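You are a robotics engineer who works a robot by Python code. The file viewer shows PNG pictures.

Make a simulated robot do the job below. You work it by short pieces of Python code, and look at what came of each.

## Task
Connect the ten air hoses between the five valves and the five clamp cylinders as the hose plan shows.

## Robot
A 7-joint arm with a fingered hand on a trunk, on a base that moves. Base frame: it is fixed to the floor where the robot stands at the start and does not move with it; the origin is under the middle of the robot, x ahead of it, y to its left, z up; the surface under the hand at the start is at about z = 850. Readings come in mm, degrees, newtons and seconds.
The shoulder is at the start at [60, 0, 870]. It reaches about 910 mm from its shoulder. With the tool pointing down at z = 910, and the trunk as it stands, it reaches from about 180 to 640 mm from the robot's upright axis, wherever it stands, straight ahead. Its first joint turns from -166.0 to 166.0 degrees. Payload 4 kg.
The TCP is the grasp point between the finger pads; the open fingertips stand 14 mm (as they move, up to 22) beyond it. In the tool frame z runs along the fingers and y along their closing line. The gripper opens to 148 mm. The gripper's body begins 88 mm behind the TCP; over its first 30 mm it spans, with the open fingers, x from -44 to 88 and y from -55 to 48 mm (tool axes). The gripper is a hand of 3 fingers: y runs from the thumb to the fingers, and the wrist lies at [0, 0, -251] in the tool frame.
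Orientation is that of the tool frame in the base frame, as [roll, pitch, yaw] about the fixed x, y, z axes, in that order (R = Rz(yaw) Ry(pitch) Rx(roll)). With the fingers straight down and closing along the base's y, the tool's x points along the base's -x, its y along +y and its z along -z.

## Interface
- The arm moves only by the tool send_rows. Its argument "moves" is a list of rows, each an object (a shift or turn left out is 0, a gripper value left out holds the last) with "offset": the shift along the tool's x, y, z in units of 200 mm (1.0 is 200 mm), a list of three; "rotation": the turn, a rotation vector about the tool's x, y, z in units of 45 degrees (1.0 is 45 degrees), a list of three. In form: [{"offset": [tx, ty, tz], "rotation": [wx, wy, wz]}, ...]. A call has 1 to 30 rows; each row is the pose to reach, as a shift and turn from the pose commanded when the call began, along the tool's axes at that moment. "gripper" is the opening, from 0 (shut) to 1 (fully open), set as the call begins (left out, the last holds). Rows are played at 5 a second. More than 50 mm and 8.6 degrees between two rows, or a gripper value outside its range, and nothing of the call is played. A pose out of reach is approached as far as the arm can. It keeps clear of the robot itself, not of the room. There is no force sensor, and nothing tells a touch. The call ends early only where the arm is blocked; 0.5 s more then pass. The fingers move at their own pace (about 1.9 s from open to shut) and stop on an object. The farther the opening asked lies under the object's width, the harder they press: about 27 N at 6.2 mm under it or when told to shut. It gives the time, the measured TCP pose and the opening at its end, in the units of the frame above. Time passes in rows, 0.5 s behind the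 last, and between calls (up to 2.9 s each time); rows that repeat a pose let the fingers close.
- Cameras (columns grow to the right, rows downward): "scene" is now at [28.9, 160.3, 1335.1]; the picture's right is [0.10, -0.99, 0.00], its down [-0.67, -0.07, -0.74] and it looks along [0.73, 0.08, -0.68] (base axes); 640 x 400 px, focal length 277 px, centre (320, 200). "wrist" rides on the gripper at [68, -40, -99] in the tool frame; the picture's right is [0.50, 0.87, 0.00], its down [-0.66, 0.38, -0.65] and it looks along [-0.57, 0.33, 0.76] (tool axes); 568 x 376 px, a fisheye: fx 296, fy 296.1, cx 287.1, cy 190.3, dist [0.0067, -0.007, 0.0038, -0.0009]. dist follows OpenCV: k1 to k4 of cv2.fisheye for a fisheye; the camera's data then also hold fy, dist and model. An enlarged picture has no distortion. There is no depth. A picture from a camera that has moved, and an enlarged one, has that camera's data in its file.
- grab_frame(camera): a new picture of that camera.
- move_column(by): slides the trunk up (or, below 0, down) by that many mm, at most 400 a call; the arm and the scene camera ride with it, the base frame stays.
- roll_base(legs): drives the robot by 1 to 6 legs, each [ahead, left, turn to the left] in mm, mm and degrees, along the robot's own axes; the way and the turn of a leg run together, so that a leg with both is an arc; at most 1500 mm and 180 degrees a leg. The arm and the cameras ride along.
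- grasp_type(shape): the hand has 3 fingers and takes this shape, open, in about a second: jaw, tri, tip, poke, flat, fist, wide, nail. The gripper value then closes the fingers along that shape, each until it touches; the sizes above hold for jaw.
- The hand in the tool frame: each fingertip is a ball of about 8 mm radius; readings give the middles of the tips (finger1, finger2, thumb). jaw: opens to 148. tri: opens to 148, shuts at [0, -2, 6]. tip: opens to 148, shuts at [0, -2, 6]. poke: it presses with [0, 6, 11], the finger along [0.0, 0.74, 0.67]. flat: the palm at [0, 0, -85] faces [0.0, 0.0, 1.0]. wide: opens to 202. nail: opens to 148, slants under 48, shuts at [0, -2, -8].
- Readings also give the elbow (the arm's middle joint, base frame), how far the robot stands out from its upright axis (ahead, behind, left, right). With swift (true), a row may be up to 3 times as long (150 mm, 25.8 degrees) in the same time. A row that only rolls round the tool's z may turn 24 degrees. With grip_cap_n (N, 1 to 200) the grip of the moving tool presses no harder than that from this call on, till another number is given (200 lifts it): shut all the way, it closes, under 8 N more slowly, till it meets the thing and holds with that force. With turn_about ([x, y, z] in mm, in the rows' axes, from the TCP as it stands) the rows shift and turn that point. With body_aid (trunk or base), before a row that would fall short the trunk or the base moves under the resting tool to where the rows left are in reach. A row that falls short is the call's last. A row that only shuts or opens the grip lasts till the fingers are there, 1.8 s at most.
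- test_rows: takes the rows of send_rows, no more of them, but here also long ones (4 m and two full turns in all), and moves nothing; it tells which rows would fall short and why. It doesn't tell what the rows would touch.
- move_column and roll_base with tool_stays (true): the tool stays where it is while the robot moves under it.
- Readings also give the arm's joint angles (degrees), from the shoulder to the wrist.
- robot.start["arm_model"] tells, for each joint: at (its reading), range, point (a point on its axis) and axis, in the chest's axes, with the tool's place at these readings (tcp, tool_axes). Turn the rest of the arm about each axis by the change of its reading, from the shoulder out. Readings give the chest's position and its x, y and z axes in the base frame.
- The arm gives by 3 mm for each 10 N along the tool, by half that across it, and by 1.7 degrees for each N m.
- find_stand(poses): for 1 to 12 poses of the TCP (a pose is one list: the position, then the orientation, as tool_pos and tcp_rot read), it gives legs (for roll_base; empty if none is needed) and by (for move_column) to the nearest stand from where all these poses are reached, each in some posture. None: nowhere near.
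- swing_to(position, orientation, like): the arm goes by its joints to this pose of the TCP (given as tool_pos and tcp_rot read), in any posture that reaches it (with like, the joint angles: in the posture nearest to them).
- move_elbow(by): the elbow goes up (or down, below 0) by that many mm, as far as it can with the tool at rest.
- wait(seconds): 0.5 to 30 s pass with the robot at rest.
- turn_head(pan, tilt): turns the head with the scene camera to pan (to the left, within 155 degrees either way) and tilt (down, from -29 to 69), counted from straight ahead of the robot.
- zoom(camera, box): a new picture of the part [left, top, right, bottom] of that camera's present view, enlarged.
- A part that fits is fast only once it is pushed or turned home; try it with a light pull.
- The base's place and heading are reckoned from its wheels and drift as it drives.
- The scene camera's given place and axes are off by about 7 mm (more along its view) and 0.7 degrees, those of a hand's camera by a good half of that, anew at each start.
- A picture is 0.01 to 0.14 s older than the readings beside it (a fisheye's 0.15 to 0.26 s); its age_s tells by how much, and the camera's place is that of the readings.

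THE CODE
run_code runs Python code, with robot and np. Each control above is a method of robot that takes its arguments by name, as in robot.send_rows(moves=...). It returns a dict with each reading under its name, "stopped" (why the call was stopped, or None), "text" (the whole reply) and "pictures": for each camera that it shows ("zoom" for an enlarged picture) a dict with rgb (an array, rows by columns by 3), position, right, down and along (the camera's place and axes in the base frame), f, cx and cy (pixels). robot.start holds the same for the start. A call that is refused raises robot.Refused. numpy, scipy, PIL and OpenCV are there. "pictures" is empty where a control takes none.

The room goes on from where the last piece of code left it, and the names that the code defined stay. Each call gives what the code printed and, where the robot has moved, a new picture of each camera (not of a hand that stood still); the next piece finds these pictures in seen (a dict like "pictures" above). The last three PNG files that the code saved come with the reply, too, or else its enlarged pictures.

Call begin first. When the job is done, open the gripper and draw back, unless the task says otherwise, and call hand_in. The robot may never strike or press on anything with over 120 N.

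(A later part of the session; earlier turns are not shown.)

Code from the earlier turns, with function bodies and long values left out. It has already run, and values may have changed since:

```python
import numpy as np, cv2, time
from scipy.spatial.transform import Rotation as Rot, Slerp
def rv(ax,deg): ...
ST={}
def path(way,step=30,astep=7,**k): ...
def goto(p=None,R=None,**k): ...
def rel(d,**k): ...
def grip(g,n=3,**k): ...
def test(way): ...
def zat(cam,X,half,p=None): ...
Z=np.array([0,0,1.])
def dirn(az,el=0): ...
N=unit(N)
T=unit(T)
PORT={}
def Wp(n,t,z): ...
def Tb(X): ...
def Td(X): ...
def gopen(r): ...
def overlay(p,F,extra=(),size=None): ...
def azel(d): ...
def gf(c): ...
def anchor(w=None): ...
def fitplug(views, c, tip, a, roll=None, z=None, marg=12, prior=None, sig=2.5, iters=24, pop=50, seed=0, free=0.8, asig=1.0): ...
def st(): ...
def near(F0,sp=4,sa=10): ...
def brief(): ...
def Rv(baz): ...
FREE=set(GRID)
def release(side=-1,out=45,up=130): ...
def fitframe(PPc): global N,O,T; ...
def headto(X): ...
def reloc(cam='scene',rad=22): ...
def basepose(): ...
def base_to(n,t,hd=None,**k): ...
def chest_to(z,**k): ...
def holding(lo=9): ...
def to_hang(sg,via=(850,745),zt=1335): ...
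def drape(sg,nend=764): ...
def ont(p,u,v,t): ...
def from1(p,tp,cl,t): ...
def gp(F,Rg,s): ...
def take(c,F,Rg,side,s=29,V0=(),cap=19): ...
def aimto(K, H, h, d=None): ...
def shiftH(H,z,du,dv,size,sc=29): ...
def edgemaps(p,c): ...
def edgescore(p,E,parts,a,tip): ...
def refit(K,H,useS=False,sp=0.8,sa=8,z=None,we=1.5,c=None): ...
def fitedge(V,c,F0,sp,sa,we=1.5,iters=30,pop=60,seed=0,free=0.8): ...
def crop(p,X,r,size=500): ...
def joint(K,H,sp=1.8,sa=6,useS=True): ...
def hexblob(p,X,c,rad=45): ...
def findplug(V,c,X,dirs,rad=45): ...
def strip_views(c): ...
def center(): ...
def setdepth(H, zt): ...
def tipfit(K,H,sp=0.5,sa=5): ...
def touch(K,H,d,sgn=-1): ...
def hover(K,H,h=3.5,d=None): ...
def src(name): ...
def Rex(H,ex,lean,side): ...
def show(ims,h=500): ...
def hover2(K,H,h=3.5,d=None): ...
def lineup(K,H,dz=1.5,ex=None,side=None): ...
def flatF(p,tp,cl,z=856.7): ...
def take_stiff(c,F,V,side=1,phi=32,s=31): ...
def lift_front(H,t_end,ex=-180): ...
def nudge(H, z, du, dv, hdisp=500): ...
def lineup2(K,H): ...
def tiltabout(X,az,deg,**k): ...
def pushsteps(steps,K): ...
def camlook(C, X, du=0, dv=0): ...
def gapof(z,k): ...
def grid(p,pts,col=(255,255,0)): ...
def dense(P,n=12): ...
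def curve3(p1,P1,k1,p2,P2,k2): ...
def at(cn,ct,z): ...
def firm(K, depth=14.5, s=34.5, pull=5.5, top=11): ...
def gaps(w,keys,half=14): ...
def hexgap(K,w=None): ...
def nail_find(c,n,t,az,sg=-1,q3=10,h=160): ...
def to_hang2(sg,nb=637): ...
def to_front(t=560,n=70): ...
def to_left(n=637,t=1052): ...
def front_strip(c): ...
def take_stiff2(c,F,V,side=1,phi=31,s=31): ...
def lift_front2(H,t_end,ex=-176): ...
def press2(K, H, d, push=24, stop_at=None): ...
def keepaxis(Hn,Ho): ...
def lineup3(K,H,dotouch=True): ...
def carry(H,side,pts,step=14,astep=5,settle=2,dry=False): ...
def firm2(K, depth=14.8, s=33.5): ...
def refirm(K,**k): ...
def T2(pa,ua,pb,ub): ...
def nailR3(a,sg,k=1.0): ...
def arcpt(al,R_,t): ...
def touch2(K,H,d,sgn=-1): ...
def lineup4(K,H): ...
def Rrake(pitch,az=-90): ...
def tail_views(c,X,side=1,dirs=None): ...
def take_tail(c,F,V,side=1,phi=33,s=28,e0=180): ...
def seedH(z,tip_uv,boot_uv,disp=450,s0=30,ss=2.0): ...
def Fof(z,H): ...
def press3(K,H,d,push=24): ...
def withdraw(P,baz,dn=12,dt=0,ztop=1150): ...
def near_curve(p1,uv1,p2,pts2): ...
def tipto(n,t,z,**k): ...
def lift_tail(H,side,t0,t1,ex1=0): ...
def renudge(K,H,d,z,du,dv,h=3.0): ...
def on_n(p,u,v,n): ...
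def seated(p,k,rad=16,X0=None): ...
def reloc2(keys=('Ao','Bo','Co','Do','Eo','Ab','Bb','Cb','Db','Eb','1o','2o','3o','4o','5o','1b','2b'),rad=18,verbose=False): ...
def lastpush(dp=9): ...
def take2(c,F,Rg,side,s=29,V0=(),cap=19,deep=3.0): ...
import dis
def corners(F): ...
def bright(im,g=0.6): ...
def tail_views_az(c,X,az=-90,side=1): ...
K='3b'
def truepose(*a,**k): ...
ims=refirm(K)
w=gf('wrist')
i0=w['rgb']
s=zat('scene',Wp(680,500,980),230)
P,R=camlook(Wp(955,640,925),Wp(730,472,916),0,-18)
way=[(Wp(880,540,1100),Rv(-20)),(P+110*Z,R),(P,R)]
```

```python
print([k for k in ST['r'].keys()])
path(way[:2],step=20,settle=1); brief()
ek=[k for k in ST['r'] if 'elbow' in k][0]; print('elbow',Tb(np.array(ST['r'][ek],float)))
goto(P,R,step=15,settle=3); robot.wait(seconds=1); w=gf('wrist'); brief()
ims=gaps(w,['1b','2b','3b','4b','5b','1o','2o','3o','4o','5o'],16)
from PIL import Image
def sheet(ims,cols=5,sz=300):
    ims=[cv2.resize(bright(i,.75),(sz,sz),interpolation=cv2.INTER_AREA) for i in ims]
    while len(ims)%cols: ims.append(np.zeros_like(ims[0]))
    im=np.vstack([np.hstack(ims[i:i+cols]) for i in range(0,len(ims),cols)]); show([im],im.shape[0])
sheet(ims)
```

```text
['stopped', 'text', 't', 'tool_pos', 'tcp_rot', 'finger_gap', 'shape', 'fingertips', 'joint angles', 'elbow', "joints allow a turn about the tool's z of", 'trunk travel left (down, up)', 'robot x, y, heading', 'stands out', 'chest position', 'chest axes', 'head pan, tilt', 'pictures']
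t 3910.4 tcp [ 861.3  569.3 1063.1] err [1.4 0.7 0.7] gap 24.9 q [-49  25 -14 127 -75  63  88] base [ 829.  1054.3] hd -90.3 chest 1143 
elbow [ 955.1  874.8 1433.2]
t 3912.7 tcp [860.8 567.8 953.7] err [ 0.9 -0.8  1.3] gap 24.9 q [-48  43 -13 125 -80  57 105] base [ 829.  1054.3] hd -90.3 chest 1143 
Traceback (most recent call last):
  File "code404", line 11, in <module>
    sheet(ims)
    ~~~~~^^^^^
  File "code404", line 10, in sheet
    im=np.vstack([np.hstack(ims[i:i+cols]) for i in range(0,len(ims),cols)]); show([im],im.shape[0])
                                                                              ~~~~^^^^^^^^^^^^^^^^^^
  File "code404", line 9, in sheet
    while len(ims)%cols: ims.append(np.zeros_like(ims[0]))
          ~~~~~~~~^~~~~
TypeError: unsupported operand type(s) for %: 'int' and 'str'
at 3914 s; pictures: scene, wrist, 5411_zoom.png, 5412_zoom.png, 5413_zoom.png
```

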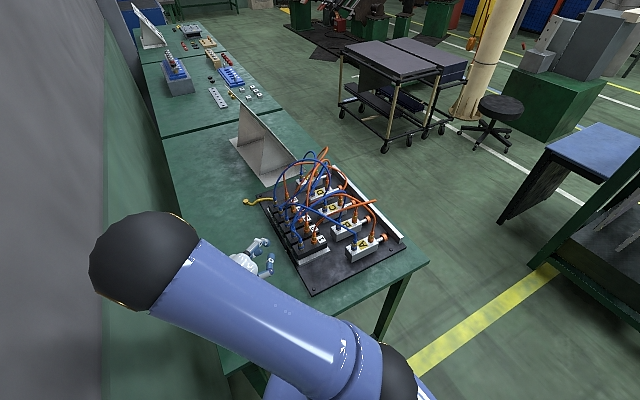

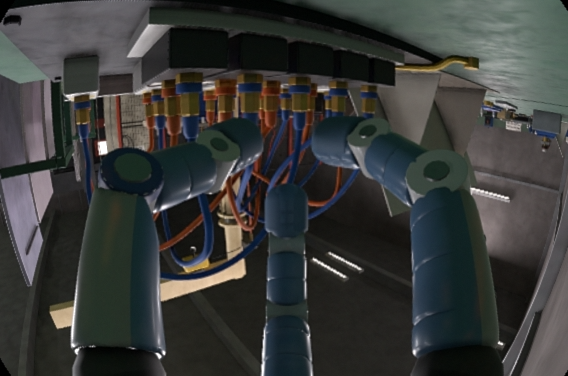

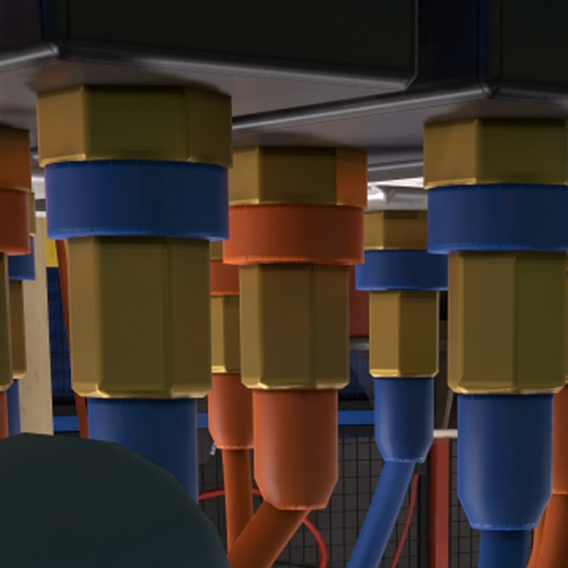

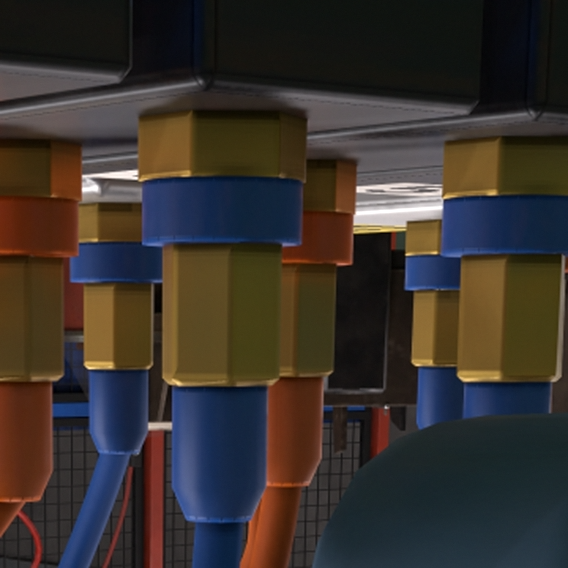

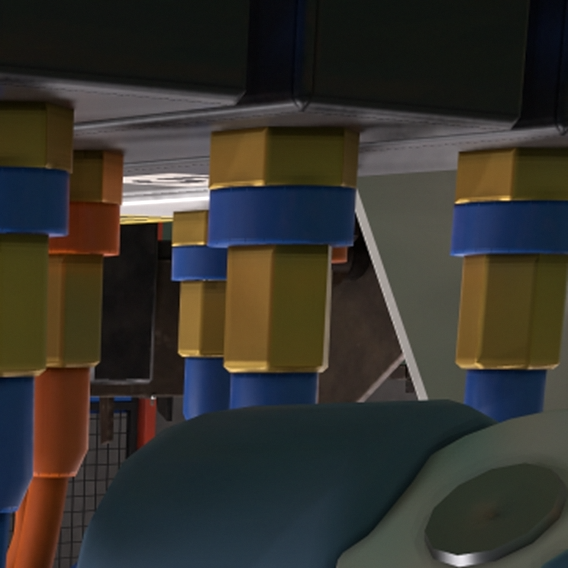

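```python
_cnt=[300]
def show(ims,h=500):
    ims=[cv2.resize(i,(int(round(i.shape[1]*h/i.shape[0])),h),interpolation=cv2.INTER_AREA if h<i.shape[0] else cv2.INTER_CUBIC) for i in ims]
    _cnt[0]+=1; Image.fromarray(np.hstack(ims)).save('s%d.png'%_cnt[0])
def grid(ims,cols=5,sz=300):
    ims=[cv2.resize(bright(i,.75),(sz,sz),interpolation=cv2.INTER_AREA) for i in ims]
    while len(ims)%cols: ims.append(np.zeros_like(ims[0]))
    im=np.vstack([np.hstack(ims[i:i+cols]) for i in range(0,len(ims),cols)]); show([im],im.shape[0])
ims+=gaps(w,['Ab','Bb','Cb','Db','Eb'],16)
grid(ims)
```

```text
at 3914 s; pictures: s301.png
```

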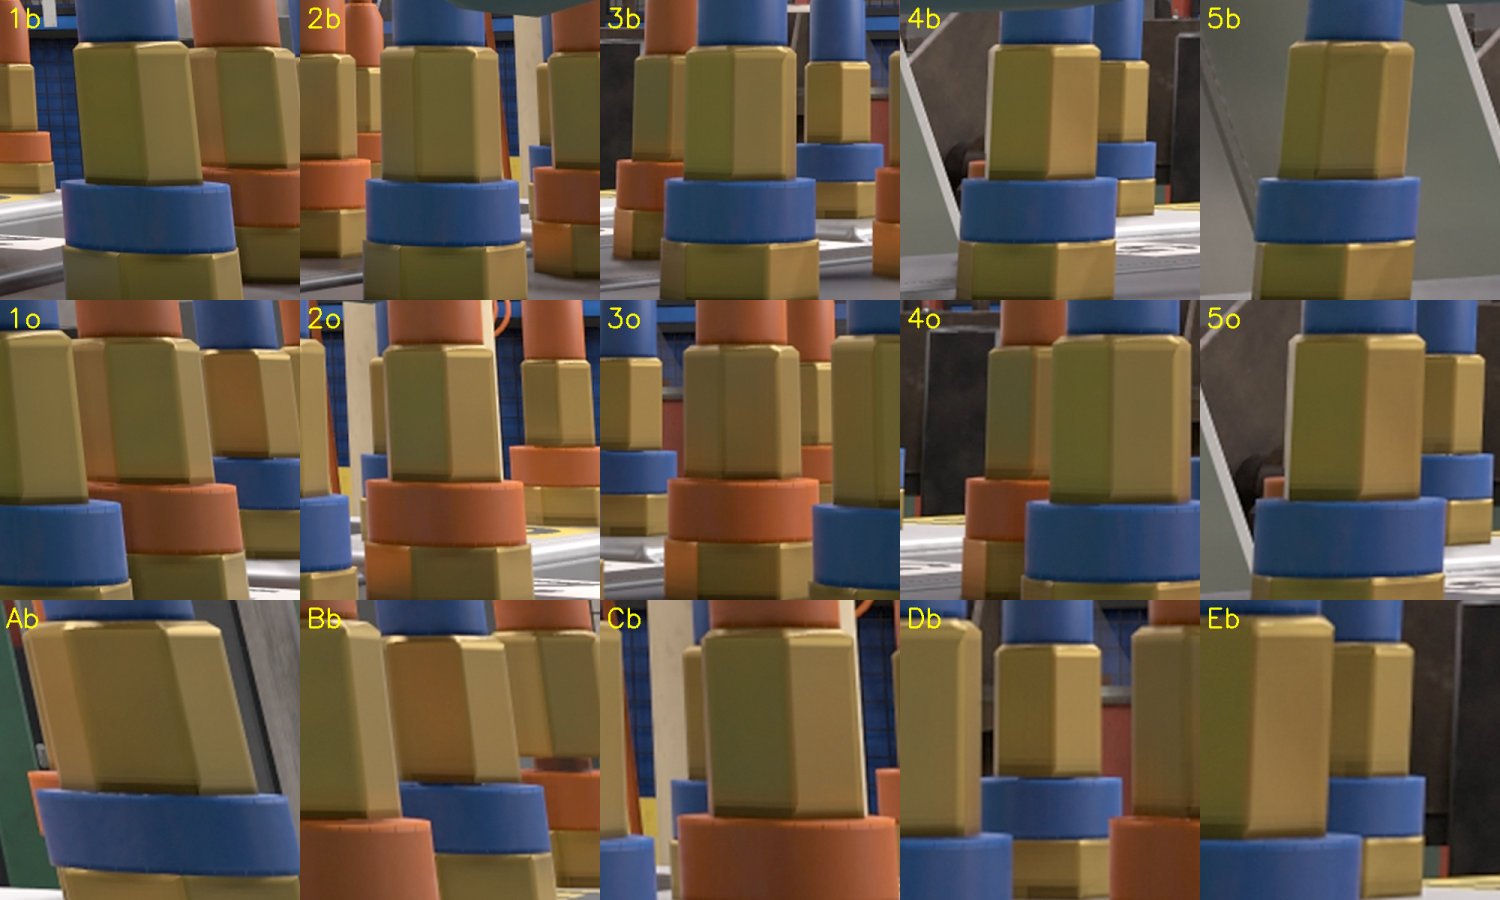

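```python
P,R=camlook(Wp(960,560,921),Wp(720,450,916),0,-18)
print('tcp',Tb(P),'wrist',Tb(P-251*R[:,2])); print(test([(P,R)]))
goto(P,R,step=15,settle=3); robot.wait(seconds=1); w=gf('wrist'); brief()
grid(gaps(w,['1o','2o','3o','4o','5o','Ab','Bb','Cb','Db','Eb','Ao','Bo','Co','Do','Eo'],16))
```

```text
tcp [852.4 510.3 950. ] wrist [1060.9  605.7 1052.1]
every row is in reach
fingertips at the last pose, as now bent (base frame): [[698.0, 711.0, 939.0], [677.0, 717.0, 967.0], [677.0, 739.0, 939.0]]
t 3915.2 tcp [851.8 512.1 950.6] err [-0.6  1.7  0.6] gap 24.9 q [-41  51 -13 105 -67  63  91] base [ 829.  1054.3] hd -90.3 chest 1143
at 3916 s; pictures: scene, wrist, s302.png
```

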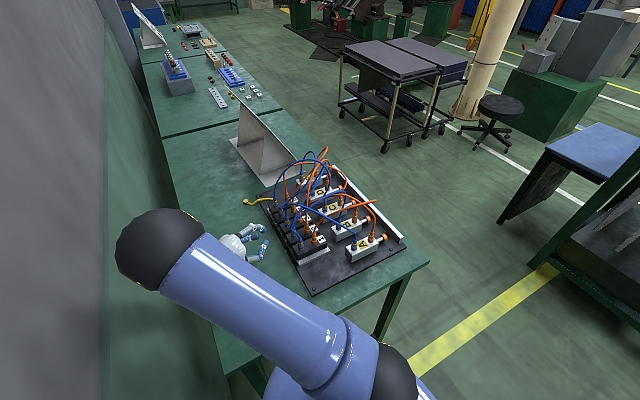

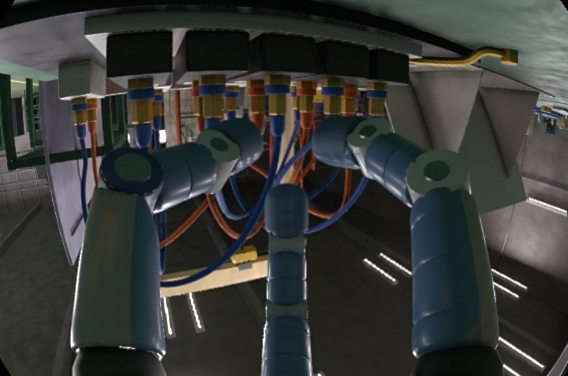

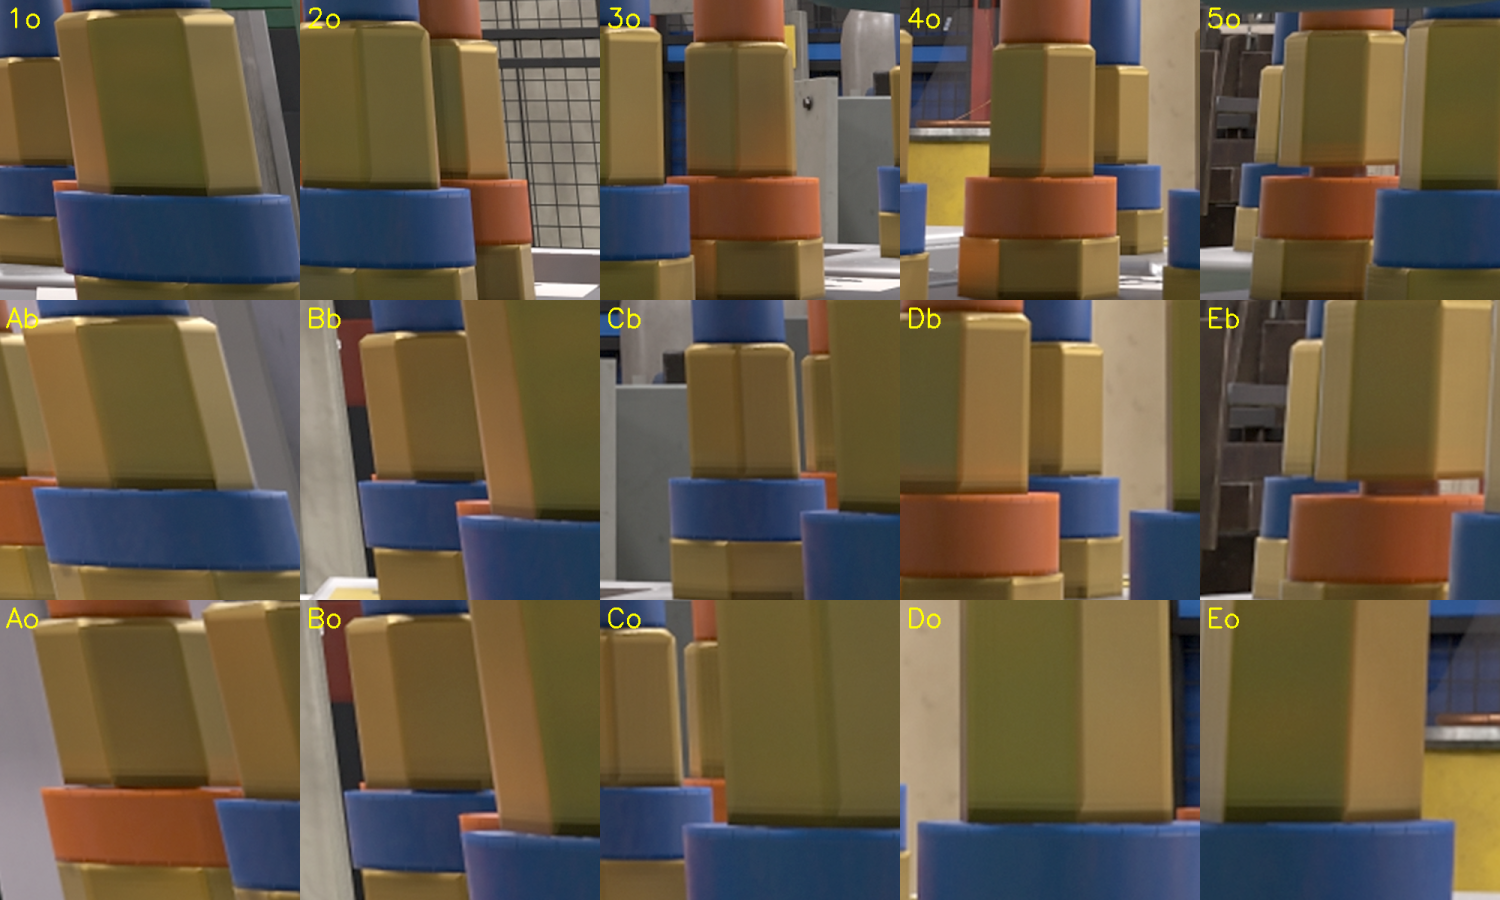

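```python
way=[(P+120*Z+20*N,R),(Wp(880,620,1180),Rv(10)),(Wp(830,660,1240),Rv(30))]
print(test(way)); path(way,step=25); brief()
b=basepose(); base_to(b[0],1130); base_to(40,1130); base_to(40,1130,0); base_to(30,520); brief()
b=basepose(); goto(Wp(b[0]+330,b[1]-120,1250),Rv(100))
_=reloc2(verbose=True); brief()
headto(Wp(620,470,960)); s=zat('scene',Wp(630,470,980),220); show([overlay(s,None,[PORT[k] for k in PORT])],750)
```

```text
every row is in reach
fingertips at the last pose, as now bent (base frame): [[653.0, 861.0, 1235.0], [618.0, 853.0, 1235.0], [629.0, 886.0, 1235.0]]
t 3920.4 tcp [ 832.   661.2 1241.8] err [2.  1.2 1.8] gap 24.9 q [-15  -5 -13  99  -1  86   1] base [ 829.  1054.3] hd -90.3 chest 1143 
t 3921.9 tcp [ 831.4  736.6 1242.3] err [0. 0. 0.] gap 24.9 q [-15  -5 -13  99  -1  86   2] base [ 828.4 1130.9] hd -90.4 chest 1143 
t 3927.1 tcp [   4.1  726.3 1241.8] err [0. 0. 0.] gap 24.9 q [-15  -5 -13  99  -1  86   2] base [  -4.  1122.4] hd -89.7 chest 1144 
t 3931.8 tcp [ 436.6 1148.3 1242.6] err [0. 0. 0.] gap 24.9 q [-15  -5 -13  99  -1  86   2] base [  43.6 1129.3] hd 2.5 chest 1143 
t 3936.2 tcp [ 418.1  510.1 1243.5] err [0. 0. 0.] gap 24.9 q [-15  -5 -13  99  -1  86   2] base [ 22.8 497.3] hd 2.0 chest 1144 
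t 3936.2 tcp [ 418.1  510.1 1243.5] err [0. 0. 0.] gap 24.9 q [-15  -5 -13  99  -1  86   2] base [ 22.8 497.3] hd 2.0 chest 1144 
{'Ao': ([-4.7, -7.2], 0.8), 'Bo': ([-3.9, -7.7], 0.79), 'Co': ([-3.9, -7.4], 0.79), 'Do': ([-3.6, -8.0], 0.81), 'Cb': ([-4.0, -7.3], 0.69), 'Eo': ([-3.7, -8.2], 0.81), 'Eb': ([-3.7, -7.7], 0.7), '1o': ([-4.1, -7.0], 0.83), '2o': ([-4.1, -7.0], 0.85), '3o': ([-3.6, -7.2], 0.86)}
frame from 10 shift [-4.  -7.3] turn 0.15 res 0.61
t 3937.6 tcp [ 357.6  389.8 1247.1] err [ 1.1  4.3 -2.9] gap 24.9 q [ -4 -13 -23 105  -5  87   4] base [ 26.9 506.5] hd 1.9 chest 1144
at 3940 s; pictures: scene, wrist, s303.png
```

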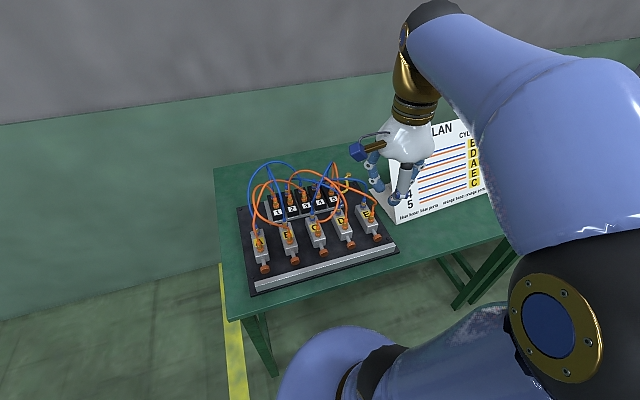

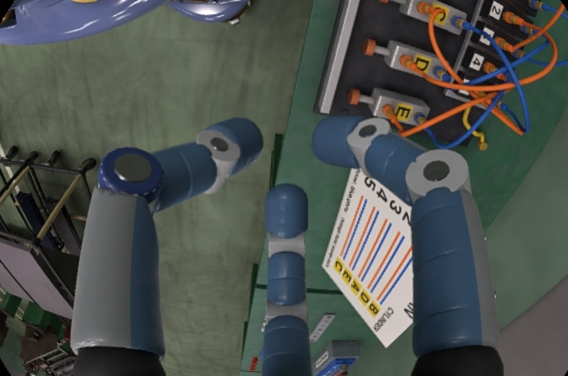

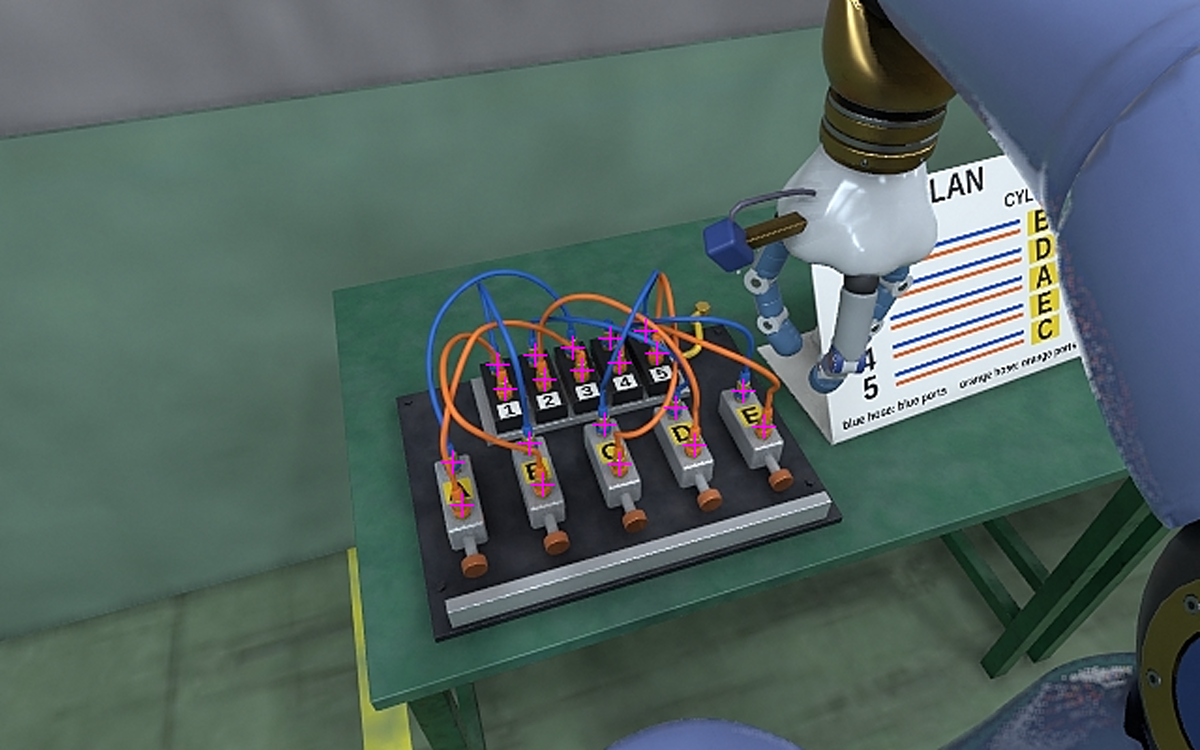

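```python
base_to(-170,470,0)
P,R=camlook(Wp(315,430,922),Wp(548,430,916),0,-18)
print('tcp',Tb(P),'wrist',Tb(P-251*R[:,2]))
b=basepose(); way=[(Wp(b[0]+480,440,1200),Rv(150)),(P+130*Z-20*N,R),(P,R)]
print(test(way))
```

```text
t 3941.7 tcp [ 152.2  342.3 1247.9] err [0. 0. 0.] gap 24.9 q [ -4 -13 -23 105  -5  87   4] base [-173.5  465.4] hd -0.4 chest 1144 
tcp [433.7 430.3 950.2] wrist [ 205.1  430.5 1053.8]
every row is in reach
fingertips at the last pose, as now bent (base frame): [[294.0, 562.0, 938.0], [311.0, 548.0, 966.0], [302.0, 528.0, 938.0]]
at 3942 s; pictures: scene, wrist
```

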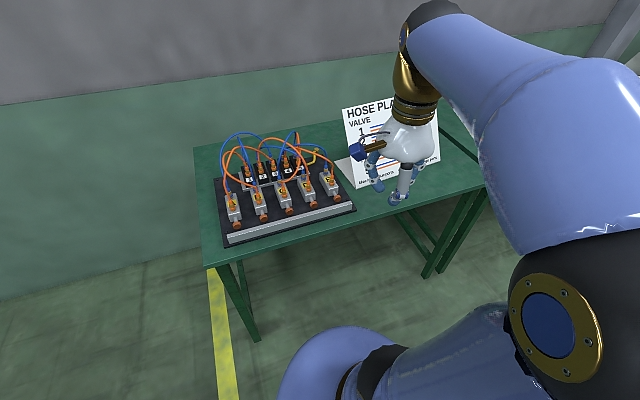

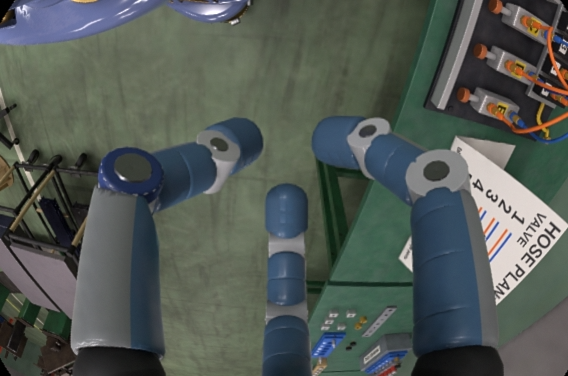

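```python
P,R=camlook(Wp(290,430,922),Wp(548,430,916),0,-18)
way=[(Wp(b[0]+470,440,1200),Rv(150)),(P+130*Z-30*N,R),(P,R)]
print(test(way)); path(way,step=22,settle=3); robot.wait(seconds=1); w=gf('wrist'); brief()
grid(gaps(w,['Ao','Bo','Co','Do','Eo','Ab','Bb','Cb','Db','Eb','1o','2o','3o','4o','5o'],16))
```

```text
every row is in reach
fingertips at the last pose, as now bent (base frame): [[270.0, 557.0, 938.0], [286.0, 542.0, 966.0], [278.0, 523.0, 938.0]]
t 3948.6 tcp [408.8 429.3 948. ] err [ 0.2 -1.  -2.5] gap 24.9 q [ 27  44  21 137  -6 -63 -76] base [-173.2  465.5] hd -0.4 chest 1144
at 3950 s; pictures: scene, wrist, s304.png
```

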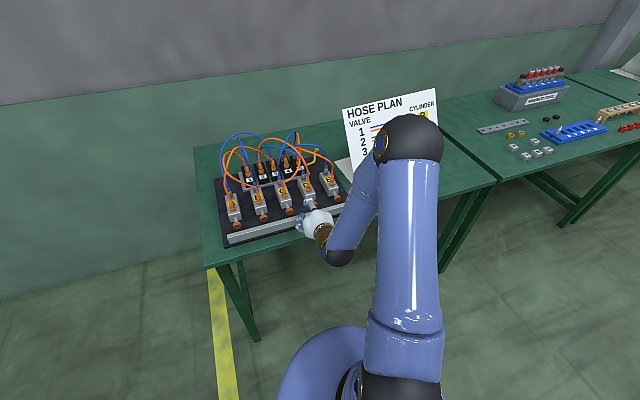

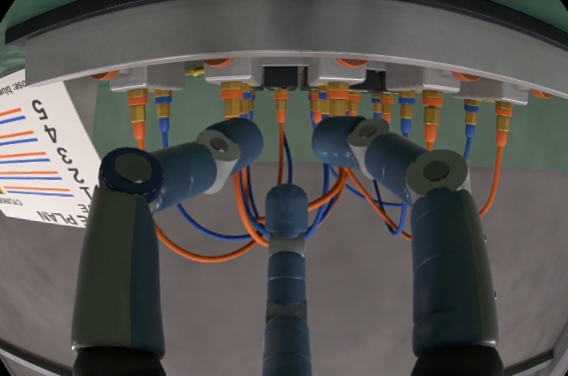

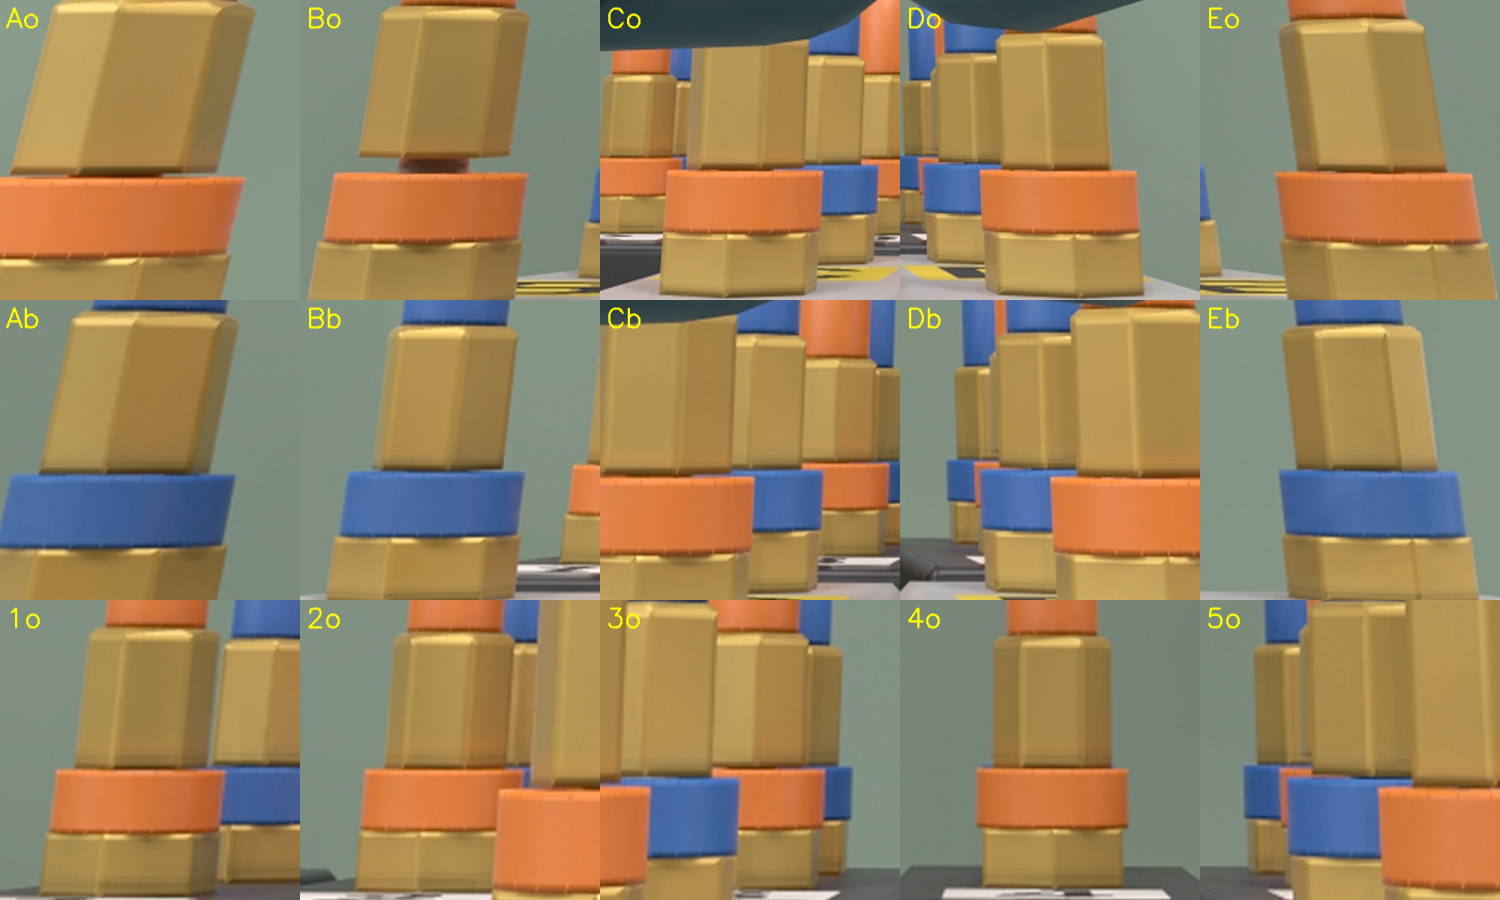

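```python
b=basepose(); way=[(P+130*Z-30*N,R),(Wp(b[0]+470,440,1200),Rv(170)),(Wp(b[0]+430,400,1230),Rv(200))]
print(test(way)); path(way,step=25)
base_to(50,560,0); _=reloc2(); brief()
def Rlean(baz,eaz,lean): return rv(np.cross(Z,dirn(eaz)),lean)@Rv(baz)
Rb=Rlean(210,250,8); print(azel(-Rb[:,2]))
K='Bo'; way=[(Wp(480,520,1200),Rb),(Wp(520,535,1080),Rb)]
print(test(way+[(PORT[K]+25*Z,Rb)])); path(way,step=20,settle=2); w=anchor(); brief()
headto(PORT[K]+80*Z); s=zat('scene',PORT[K]+80*Z,130); zz=zat('wrist',PORT[K]+20*Z,110,w)
show([s['rgb'],overlay(zz,None,[PORT[K]+31*Z-15*Z])],560)
```

```text
every row is in reach
fingertips at the last pose, as now bent (base frame): [[113.0, 485.0, 1223.0], [149.0, 487.0, 1223.0], [132.0, 456.0, 1223.0]]
t 3958.0 tcp [ 479.1  497.1 1228.2] err [0. 0. 0.] gap 24.9 q [-27   3 -39  94   2  84 -92] base [ 55.4 563.1] hd -0.4 chest 1144 
frame from 9 shift [0.7 0. ] turn -0.07 res 0.48
t 3958.0 tcp [ 478.4  496.9 1228.2] err [0. 0. 0.] gap 24.9 q [-27   3 -39  94   2  84 -92] base [ 54.6 562.3] hd -0.3 chest 1144 
[-110.   82.]
every row is in reach
fingertips at the last pose, as now bent (base frame): [[360.0, 707.0, 936.0], [395.0, 715.0, 938.0], [384.0, 682.0, 933.0]]
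t 3961.3 tcp [ 521.4  531.4 1078.9] err [-0.3  0.1 -0.5] gap 24.9 q [ -22   15  -36  109   19   59 -113] base [ 54.3 562.1] hd -0.3 chest 1144
at 3962 s; pictures: scene, wrist, s305.png
```

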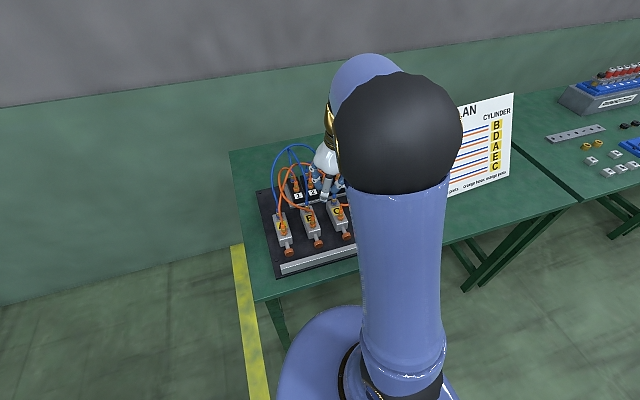

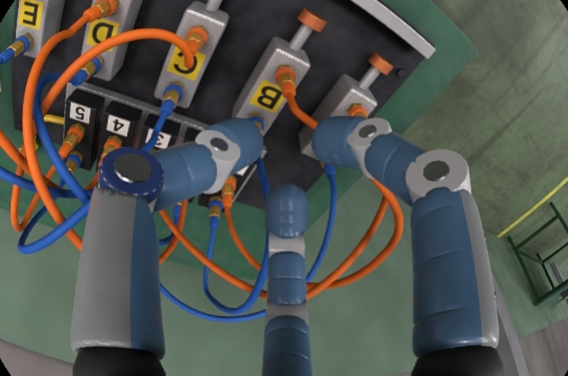

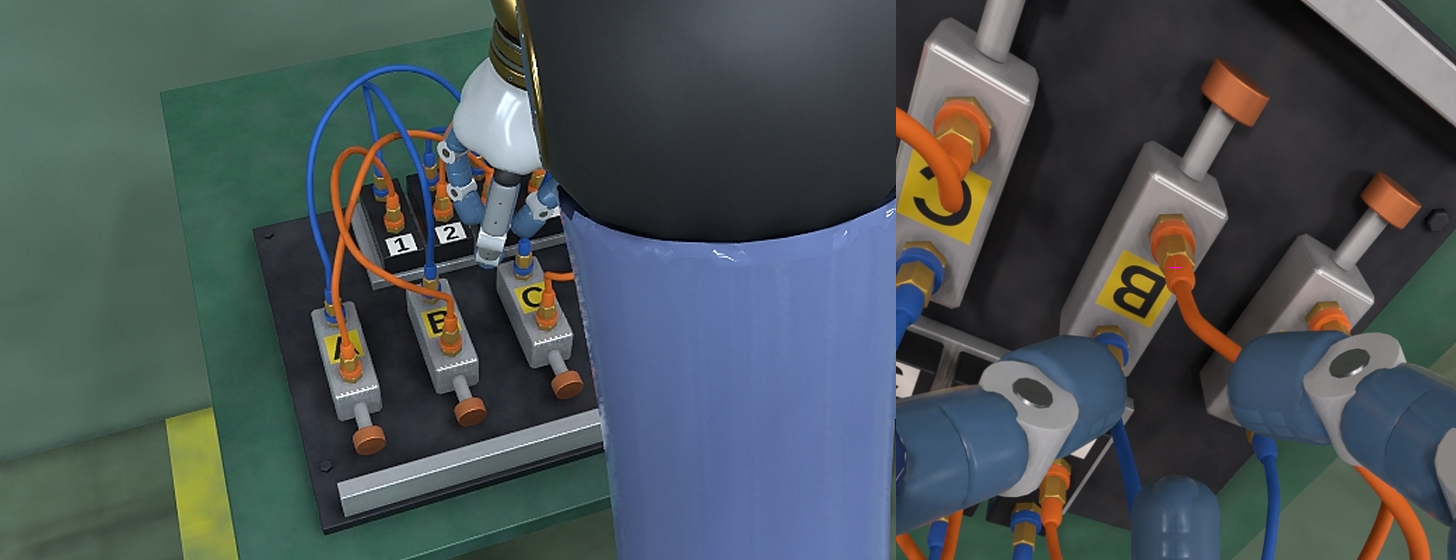

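```python
def seatfit(K,gap=0):
    w=gf('wrist'); zz=zat('wrist',PORT[K]+10*Z,50,w); F0=dict(tip=PORT[K]-(15-gap)*Z,a=Z.copy())
    Fs=fitplug([zz],K[1],F0['tip'],Z.copy(),prior=near(F0,3,1.5),sig=2.0,asig=0.2)
    m=Fs['tip']+25*Fs['a']; o=zz['position']; Xm=o+(m-o)*((916+10+gap)-o[2])/(m-o)[2]
    dxy=Xm-PORT[K]; dxy[2]=0; print('seat',K,'offset',Td(dxy),'score %.0f'%Fs['score'])
    return dxy,overlay(zz,dict(Fs,tip=F0['tip']+dxy,a=Z.copy())),w
def gpt(K,R,s=33.5,gap=0): return PORT[K]+(s-15+gap)*Z-6*R[:,2]
G=gpt(K,Rb,gap=1.5)
path([(G+60*Z-14*T-6*N,Rb),(G+22*Z-7*T,Rb)],step=10,settle=3)
dxy,im,w=seatfit(K,1.5); brief(); show([bright(im,.8)],560)
```

```text
seat Bo offset [-1.6  0.7  0. ] score 212
t 3965.6 tcp [546.5 559.3 964.2] err [-1.   4.8  0.3] gap 24.9 q [ -19   29  -30  112   32   45 -121] base [ 54.3 562.1] hd -0.3 chest 1143
at 3966 s; pictures: scene, wrist, s306.png
```

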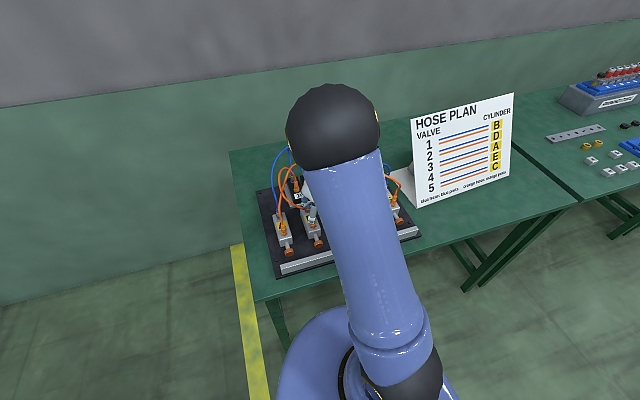

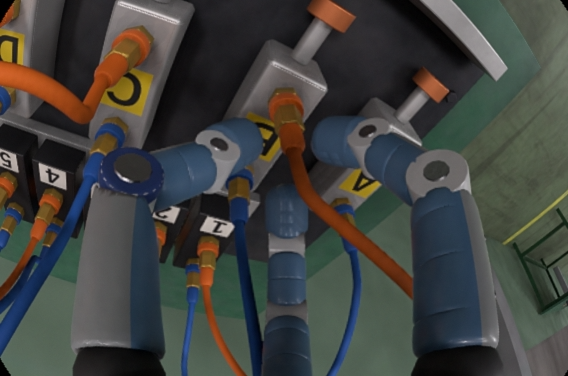

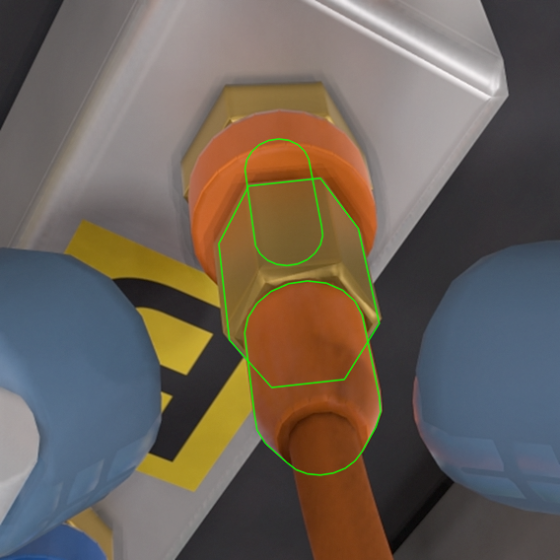

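```python
def repush(K,R,dxy,gap,s=33.5):
    anchor(); goto(gpt(K,R,s,gap)+dxy,R,step=5,astep=3,settle=3)
    dxy,im,w=seatfit(K,gap); e=gpt(K,R,s,gap)+dxy-w['toolp']; print('centre by',Td(e))
    if np.linalg.norm(e)>5: return [im]
    if np.linalg.norm(e)>0.8: rel(e,step=2,settle=2)
    w=gf('wrist'); e0=w['toolp']-ST['cp']; ims=[zat('wrist',PORT[K]+12*Z,47,w)['rgb']]
    grip(0,6,grip_cap_n=8); grip(0,5,grip_cap_n=27); w=st(); ims.append(zat('wrist',PORT[K]+12*Z,47,w)['rgb'])
    Pn=ST['cp'].copy(); dp=5
    for i in range(5):
        goto(Pn-dp*Z,step=2.5,settle=2,tol=25); w=gf('wrist'); lag=(w['toolp']-ST['cp']-e0)[2]
        print('  %.1f moved %.1f force ~%.0f'%(dp,dp-lag,lag*3.3),ST['r']['finger_gap'])
        if lag>8.8: break
        dp=dp-lag+10.2
    ims.append(zat('wrist',PORT[K]+12*Z,47,w)['rgb'])
    goto(Pn-(dp-lag+2.0)*Z,step=3,settle=1,tol=25); grip(gopen(20),6,grip_cap_n=8)
    w=gf('wrist'); ims.append(zat('wrist',PORT[K]+12*Z,47,w)['rgb'])
    return ims
ims=repush(K,Rb,dxy,1.5); brief(); show([bright(i,.75) for i in ims],400)
```

```text
seat Bo offset [-1.2  0.5  0. ] score 202
centre by [0.1 0.5 0. ]
gap 8.3 r [10.6 10.8 11.5] z [6.6 5.5 4.5] tcp [546.2 561.4 941.5] err [ 0.2 -0.9 -0.5]
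  5.0 moved 1.8 force ~11 9.0
  12.0 moved 3.7 force ~27 9.3
  13.9 moved 3.8 force ~33 9.4
t 3976.5 tcp [547.2 563.5 937.4] err [1.2 1.3 1.2] gap 24.8 q [ -18   32  -27  112   34   42 -122] base [ 54.3 562.1] hd -0.3 chest 1144
at 3977 s; pictures: scene, wrist, s307.png
```

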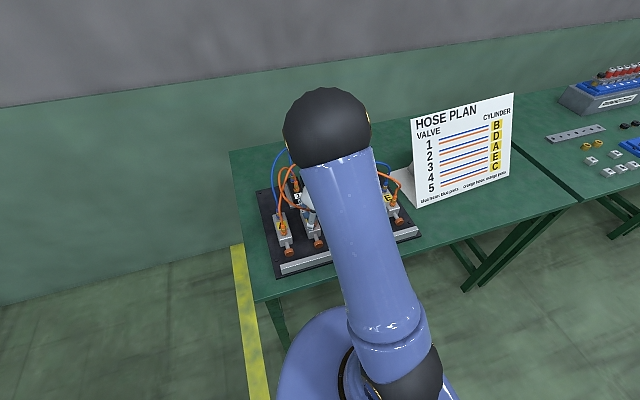

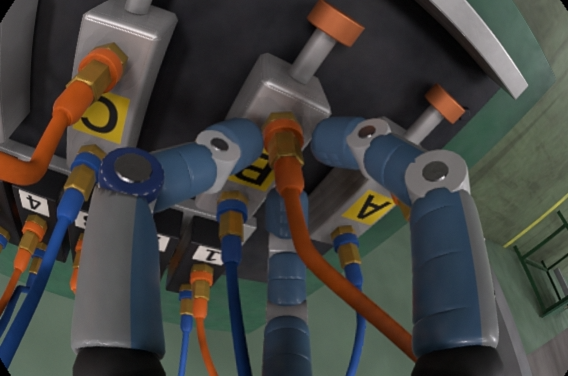

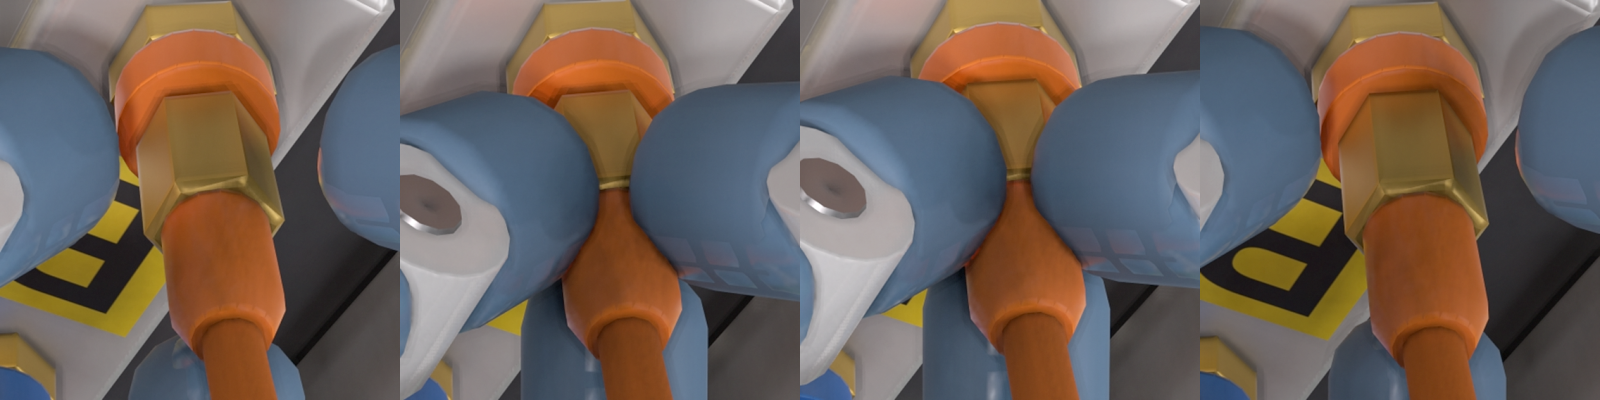

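```python
def snap(K,txt=''):
    w=gf('wrist'); zz=zat('wrist',PORT[K]+2*Z,47,w); X=PORT[K]+dxy
    im=crop(zz,X,int(13*zz['f']/np.linalg.norm(X-zz['position'])),360)['rgb'].copy(); im=bright(im,.75); cv2.putText(im,txt,(6,350),0,0.9,(255,255,0),2); return im,w
def pushseq(K,R,dxy,gap,forces,s=33.5):
    w=anchor(); e=gpt(K,R,s,gap)+dxy-w['toolp']; rel(e,step=2,settle=3)
    im,w=snap(K,'open'); ims=[im]; e0=w['toolp']-ST['cp']
    grip(0,6,grip_cap_n=8); grip(0,5,grip_cap_n=27); st(); im,w=snap(K,'0'); ims.append(im)
    Pn=ST['cp'].copy(); mv=0
    for f in forces:
        dp=mv+f/3.3
        goto(Pn-dp*Z,step=2.5,settle=4,tol=30); w=gf('wrist'); lag=(w['toolp']-ST['cp']-e0)[2]; mv=dp-lag
        print('  want %d: moved %.1f force ~%.0f lateral'%(f,mv,lag*3.3),Td(w['toolp']-ST['cp']-e0)[:2],ST['r']['finger_gap'],ST['r']['stopped'])
        ims.append(snap(K,'%.0f N'%(lag*3.3))[0])
        if mv>9: break
    goto(Pn-(mv+0.5)*Z,step=3,settle=1,tol=30); grip(gopen(20),6,grip_cap_n=8); ims.append(snap(K,'open')[0])
    return ims
ims=pushseq(K,Rb,dxy,1.5,[15,28,38,47,30,12,3]); grid([(255*(i/255.)**(1/.75)).astype(np.uint8) for i in ims],5,320)
```

```text
gap 7.7 r [ 9.4 12.9  9.6] z [5.1 6.4 4.6] tcp [545.  561.9 940.8] err [-1.  -0.4 -1.1]
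  want 15: moved 1.4 force ~11 lateral [-1.1 -0.1] 7.6 None
  want 28: moved 1.7 force ~27 lateral [-1.  -0.3] 7.9 None
  want 38: moved 2.5 force ~35 lateral [-0.8 -1.7] 8.9 None
  want 47: moved 2.9 force ~46 lateral [-0.7 -1.8] 9.2 None
  want 30: moved 2.5 force ~31 lateral [-0.8 -1.6] 9.2 None
  want 12: moved 1.1 force ~16 lateral [ 0.1 -1.4] 8.8 None
  want 3: moved 0.6 force ~5 lateral [-0.1 -0.5] 8.5 None
at 3994 s; pictures: scene, wrist, s308.png
```

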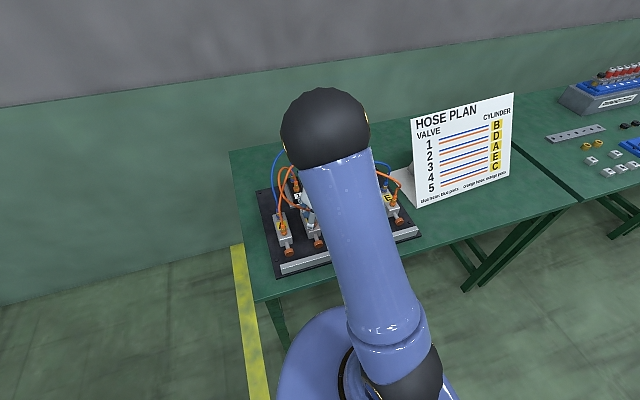

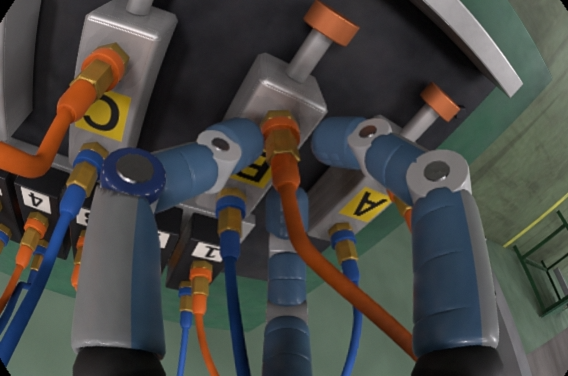

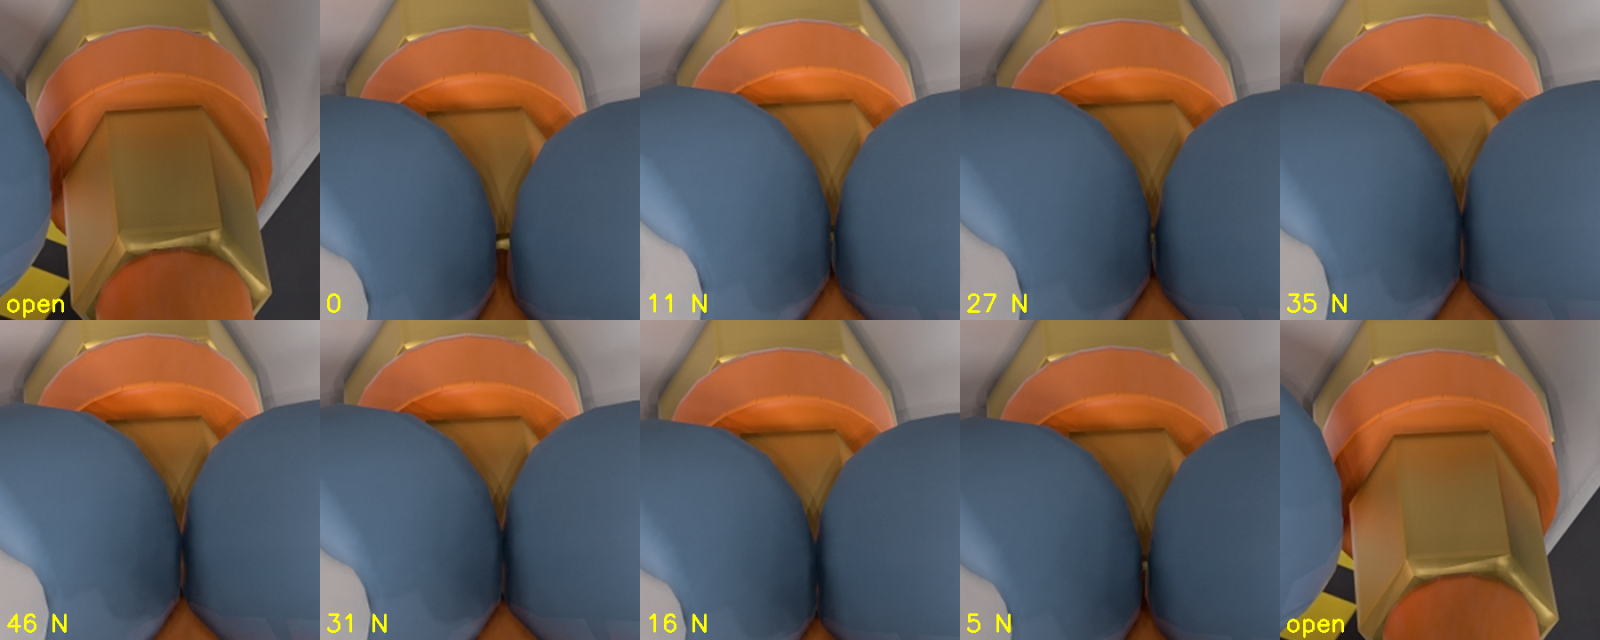

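```python
def twistseq(K,R,dxy,gap,angs,f=25,s=31):
    w=anchor(); e=gpt(K,R,s,gap)+dxy-w['toolp']; rel(e,step=2,settle=3)
    im,w=snap(K,'open'); ims=[im]; e0=w['toolp']-ST['cp']
    grip(0,6,grip_cap_n=8); grip(0,5,grip_cap_n=27); st()
    Pn=ST['cp'].copy()-(1.5+f/3.3)*Z; R0=ST['cR'].copy(); Cc=PORT[K]+dxy-e0
    for a in angs:
        D=rv(Z,a); goto(Cc+D@(Pn-Cc),D@R0,step=2.5,astep=2.5,settle=3,tol=30); w=gf('wrist'); lag=(w['toolp']-ST['cp']-e0)[2]
        print('  turn %d: force ~%.0f, turn lag'%(a,lag*3.3),np.degrees(Rot.from_matrix(w['toolR']@ST['cR'].T).as_rotvec()),ST['r']['finger_gap'],ST['r']['stopped'])
        ims.append(snap(K,'%d deg'%a)[0])
    goto(ST['cp']+(lag-0.7)*Z,step=3,settle=1,tol=30); grip(gopen(20),6,grip_cap_n=8); ims.append(snap(K,'open')[0])
    return ims
ims=twistseq(K,Rb,dxy,1.5,[0,12,-10,0]); grid([(255*(i/255.)**(1/.75)).astype(np.uint8) for i in ims],3,400)
```

```text
gap 7.7 r [11.  11.8  9.5] z [5.2 5.3 5.5] tcp [546.8 561.1 938.9] err [ 0.8 -1.1 -0.6]
  turn 0: force ~25, turn lag [ 0.1 -0.2 -0.1] 8.0 None
  turn 12: force ~27, turn lag [ 0.2 -0.4 -0.4] 8.2 None
  turn -10: force ~26, turn lag [ 0.1  0.  -0.1] 8.4 None
  turn 0: force ~24, turn lag [ 0.3 -0.2 -0.2] 8.5 None
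at 4010 s; pictures: scene, wrist, s309.png
```

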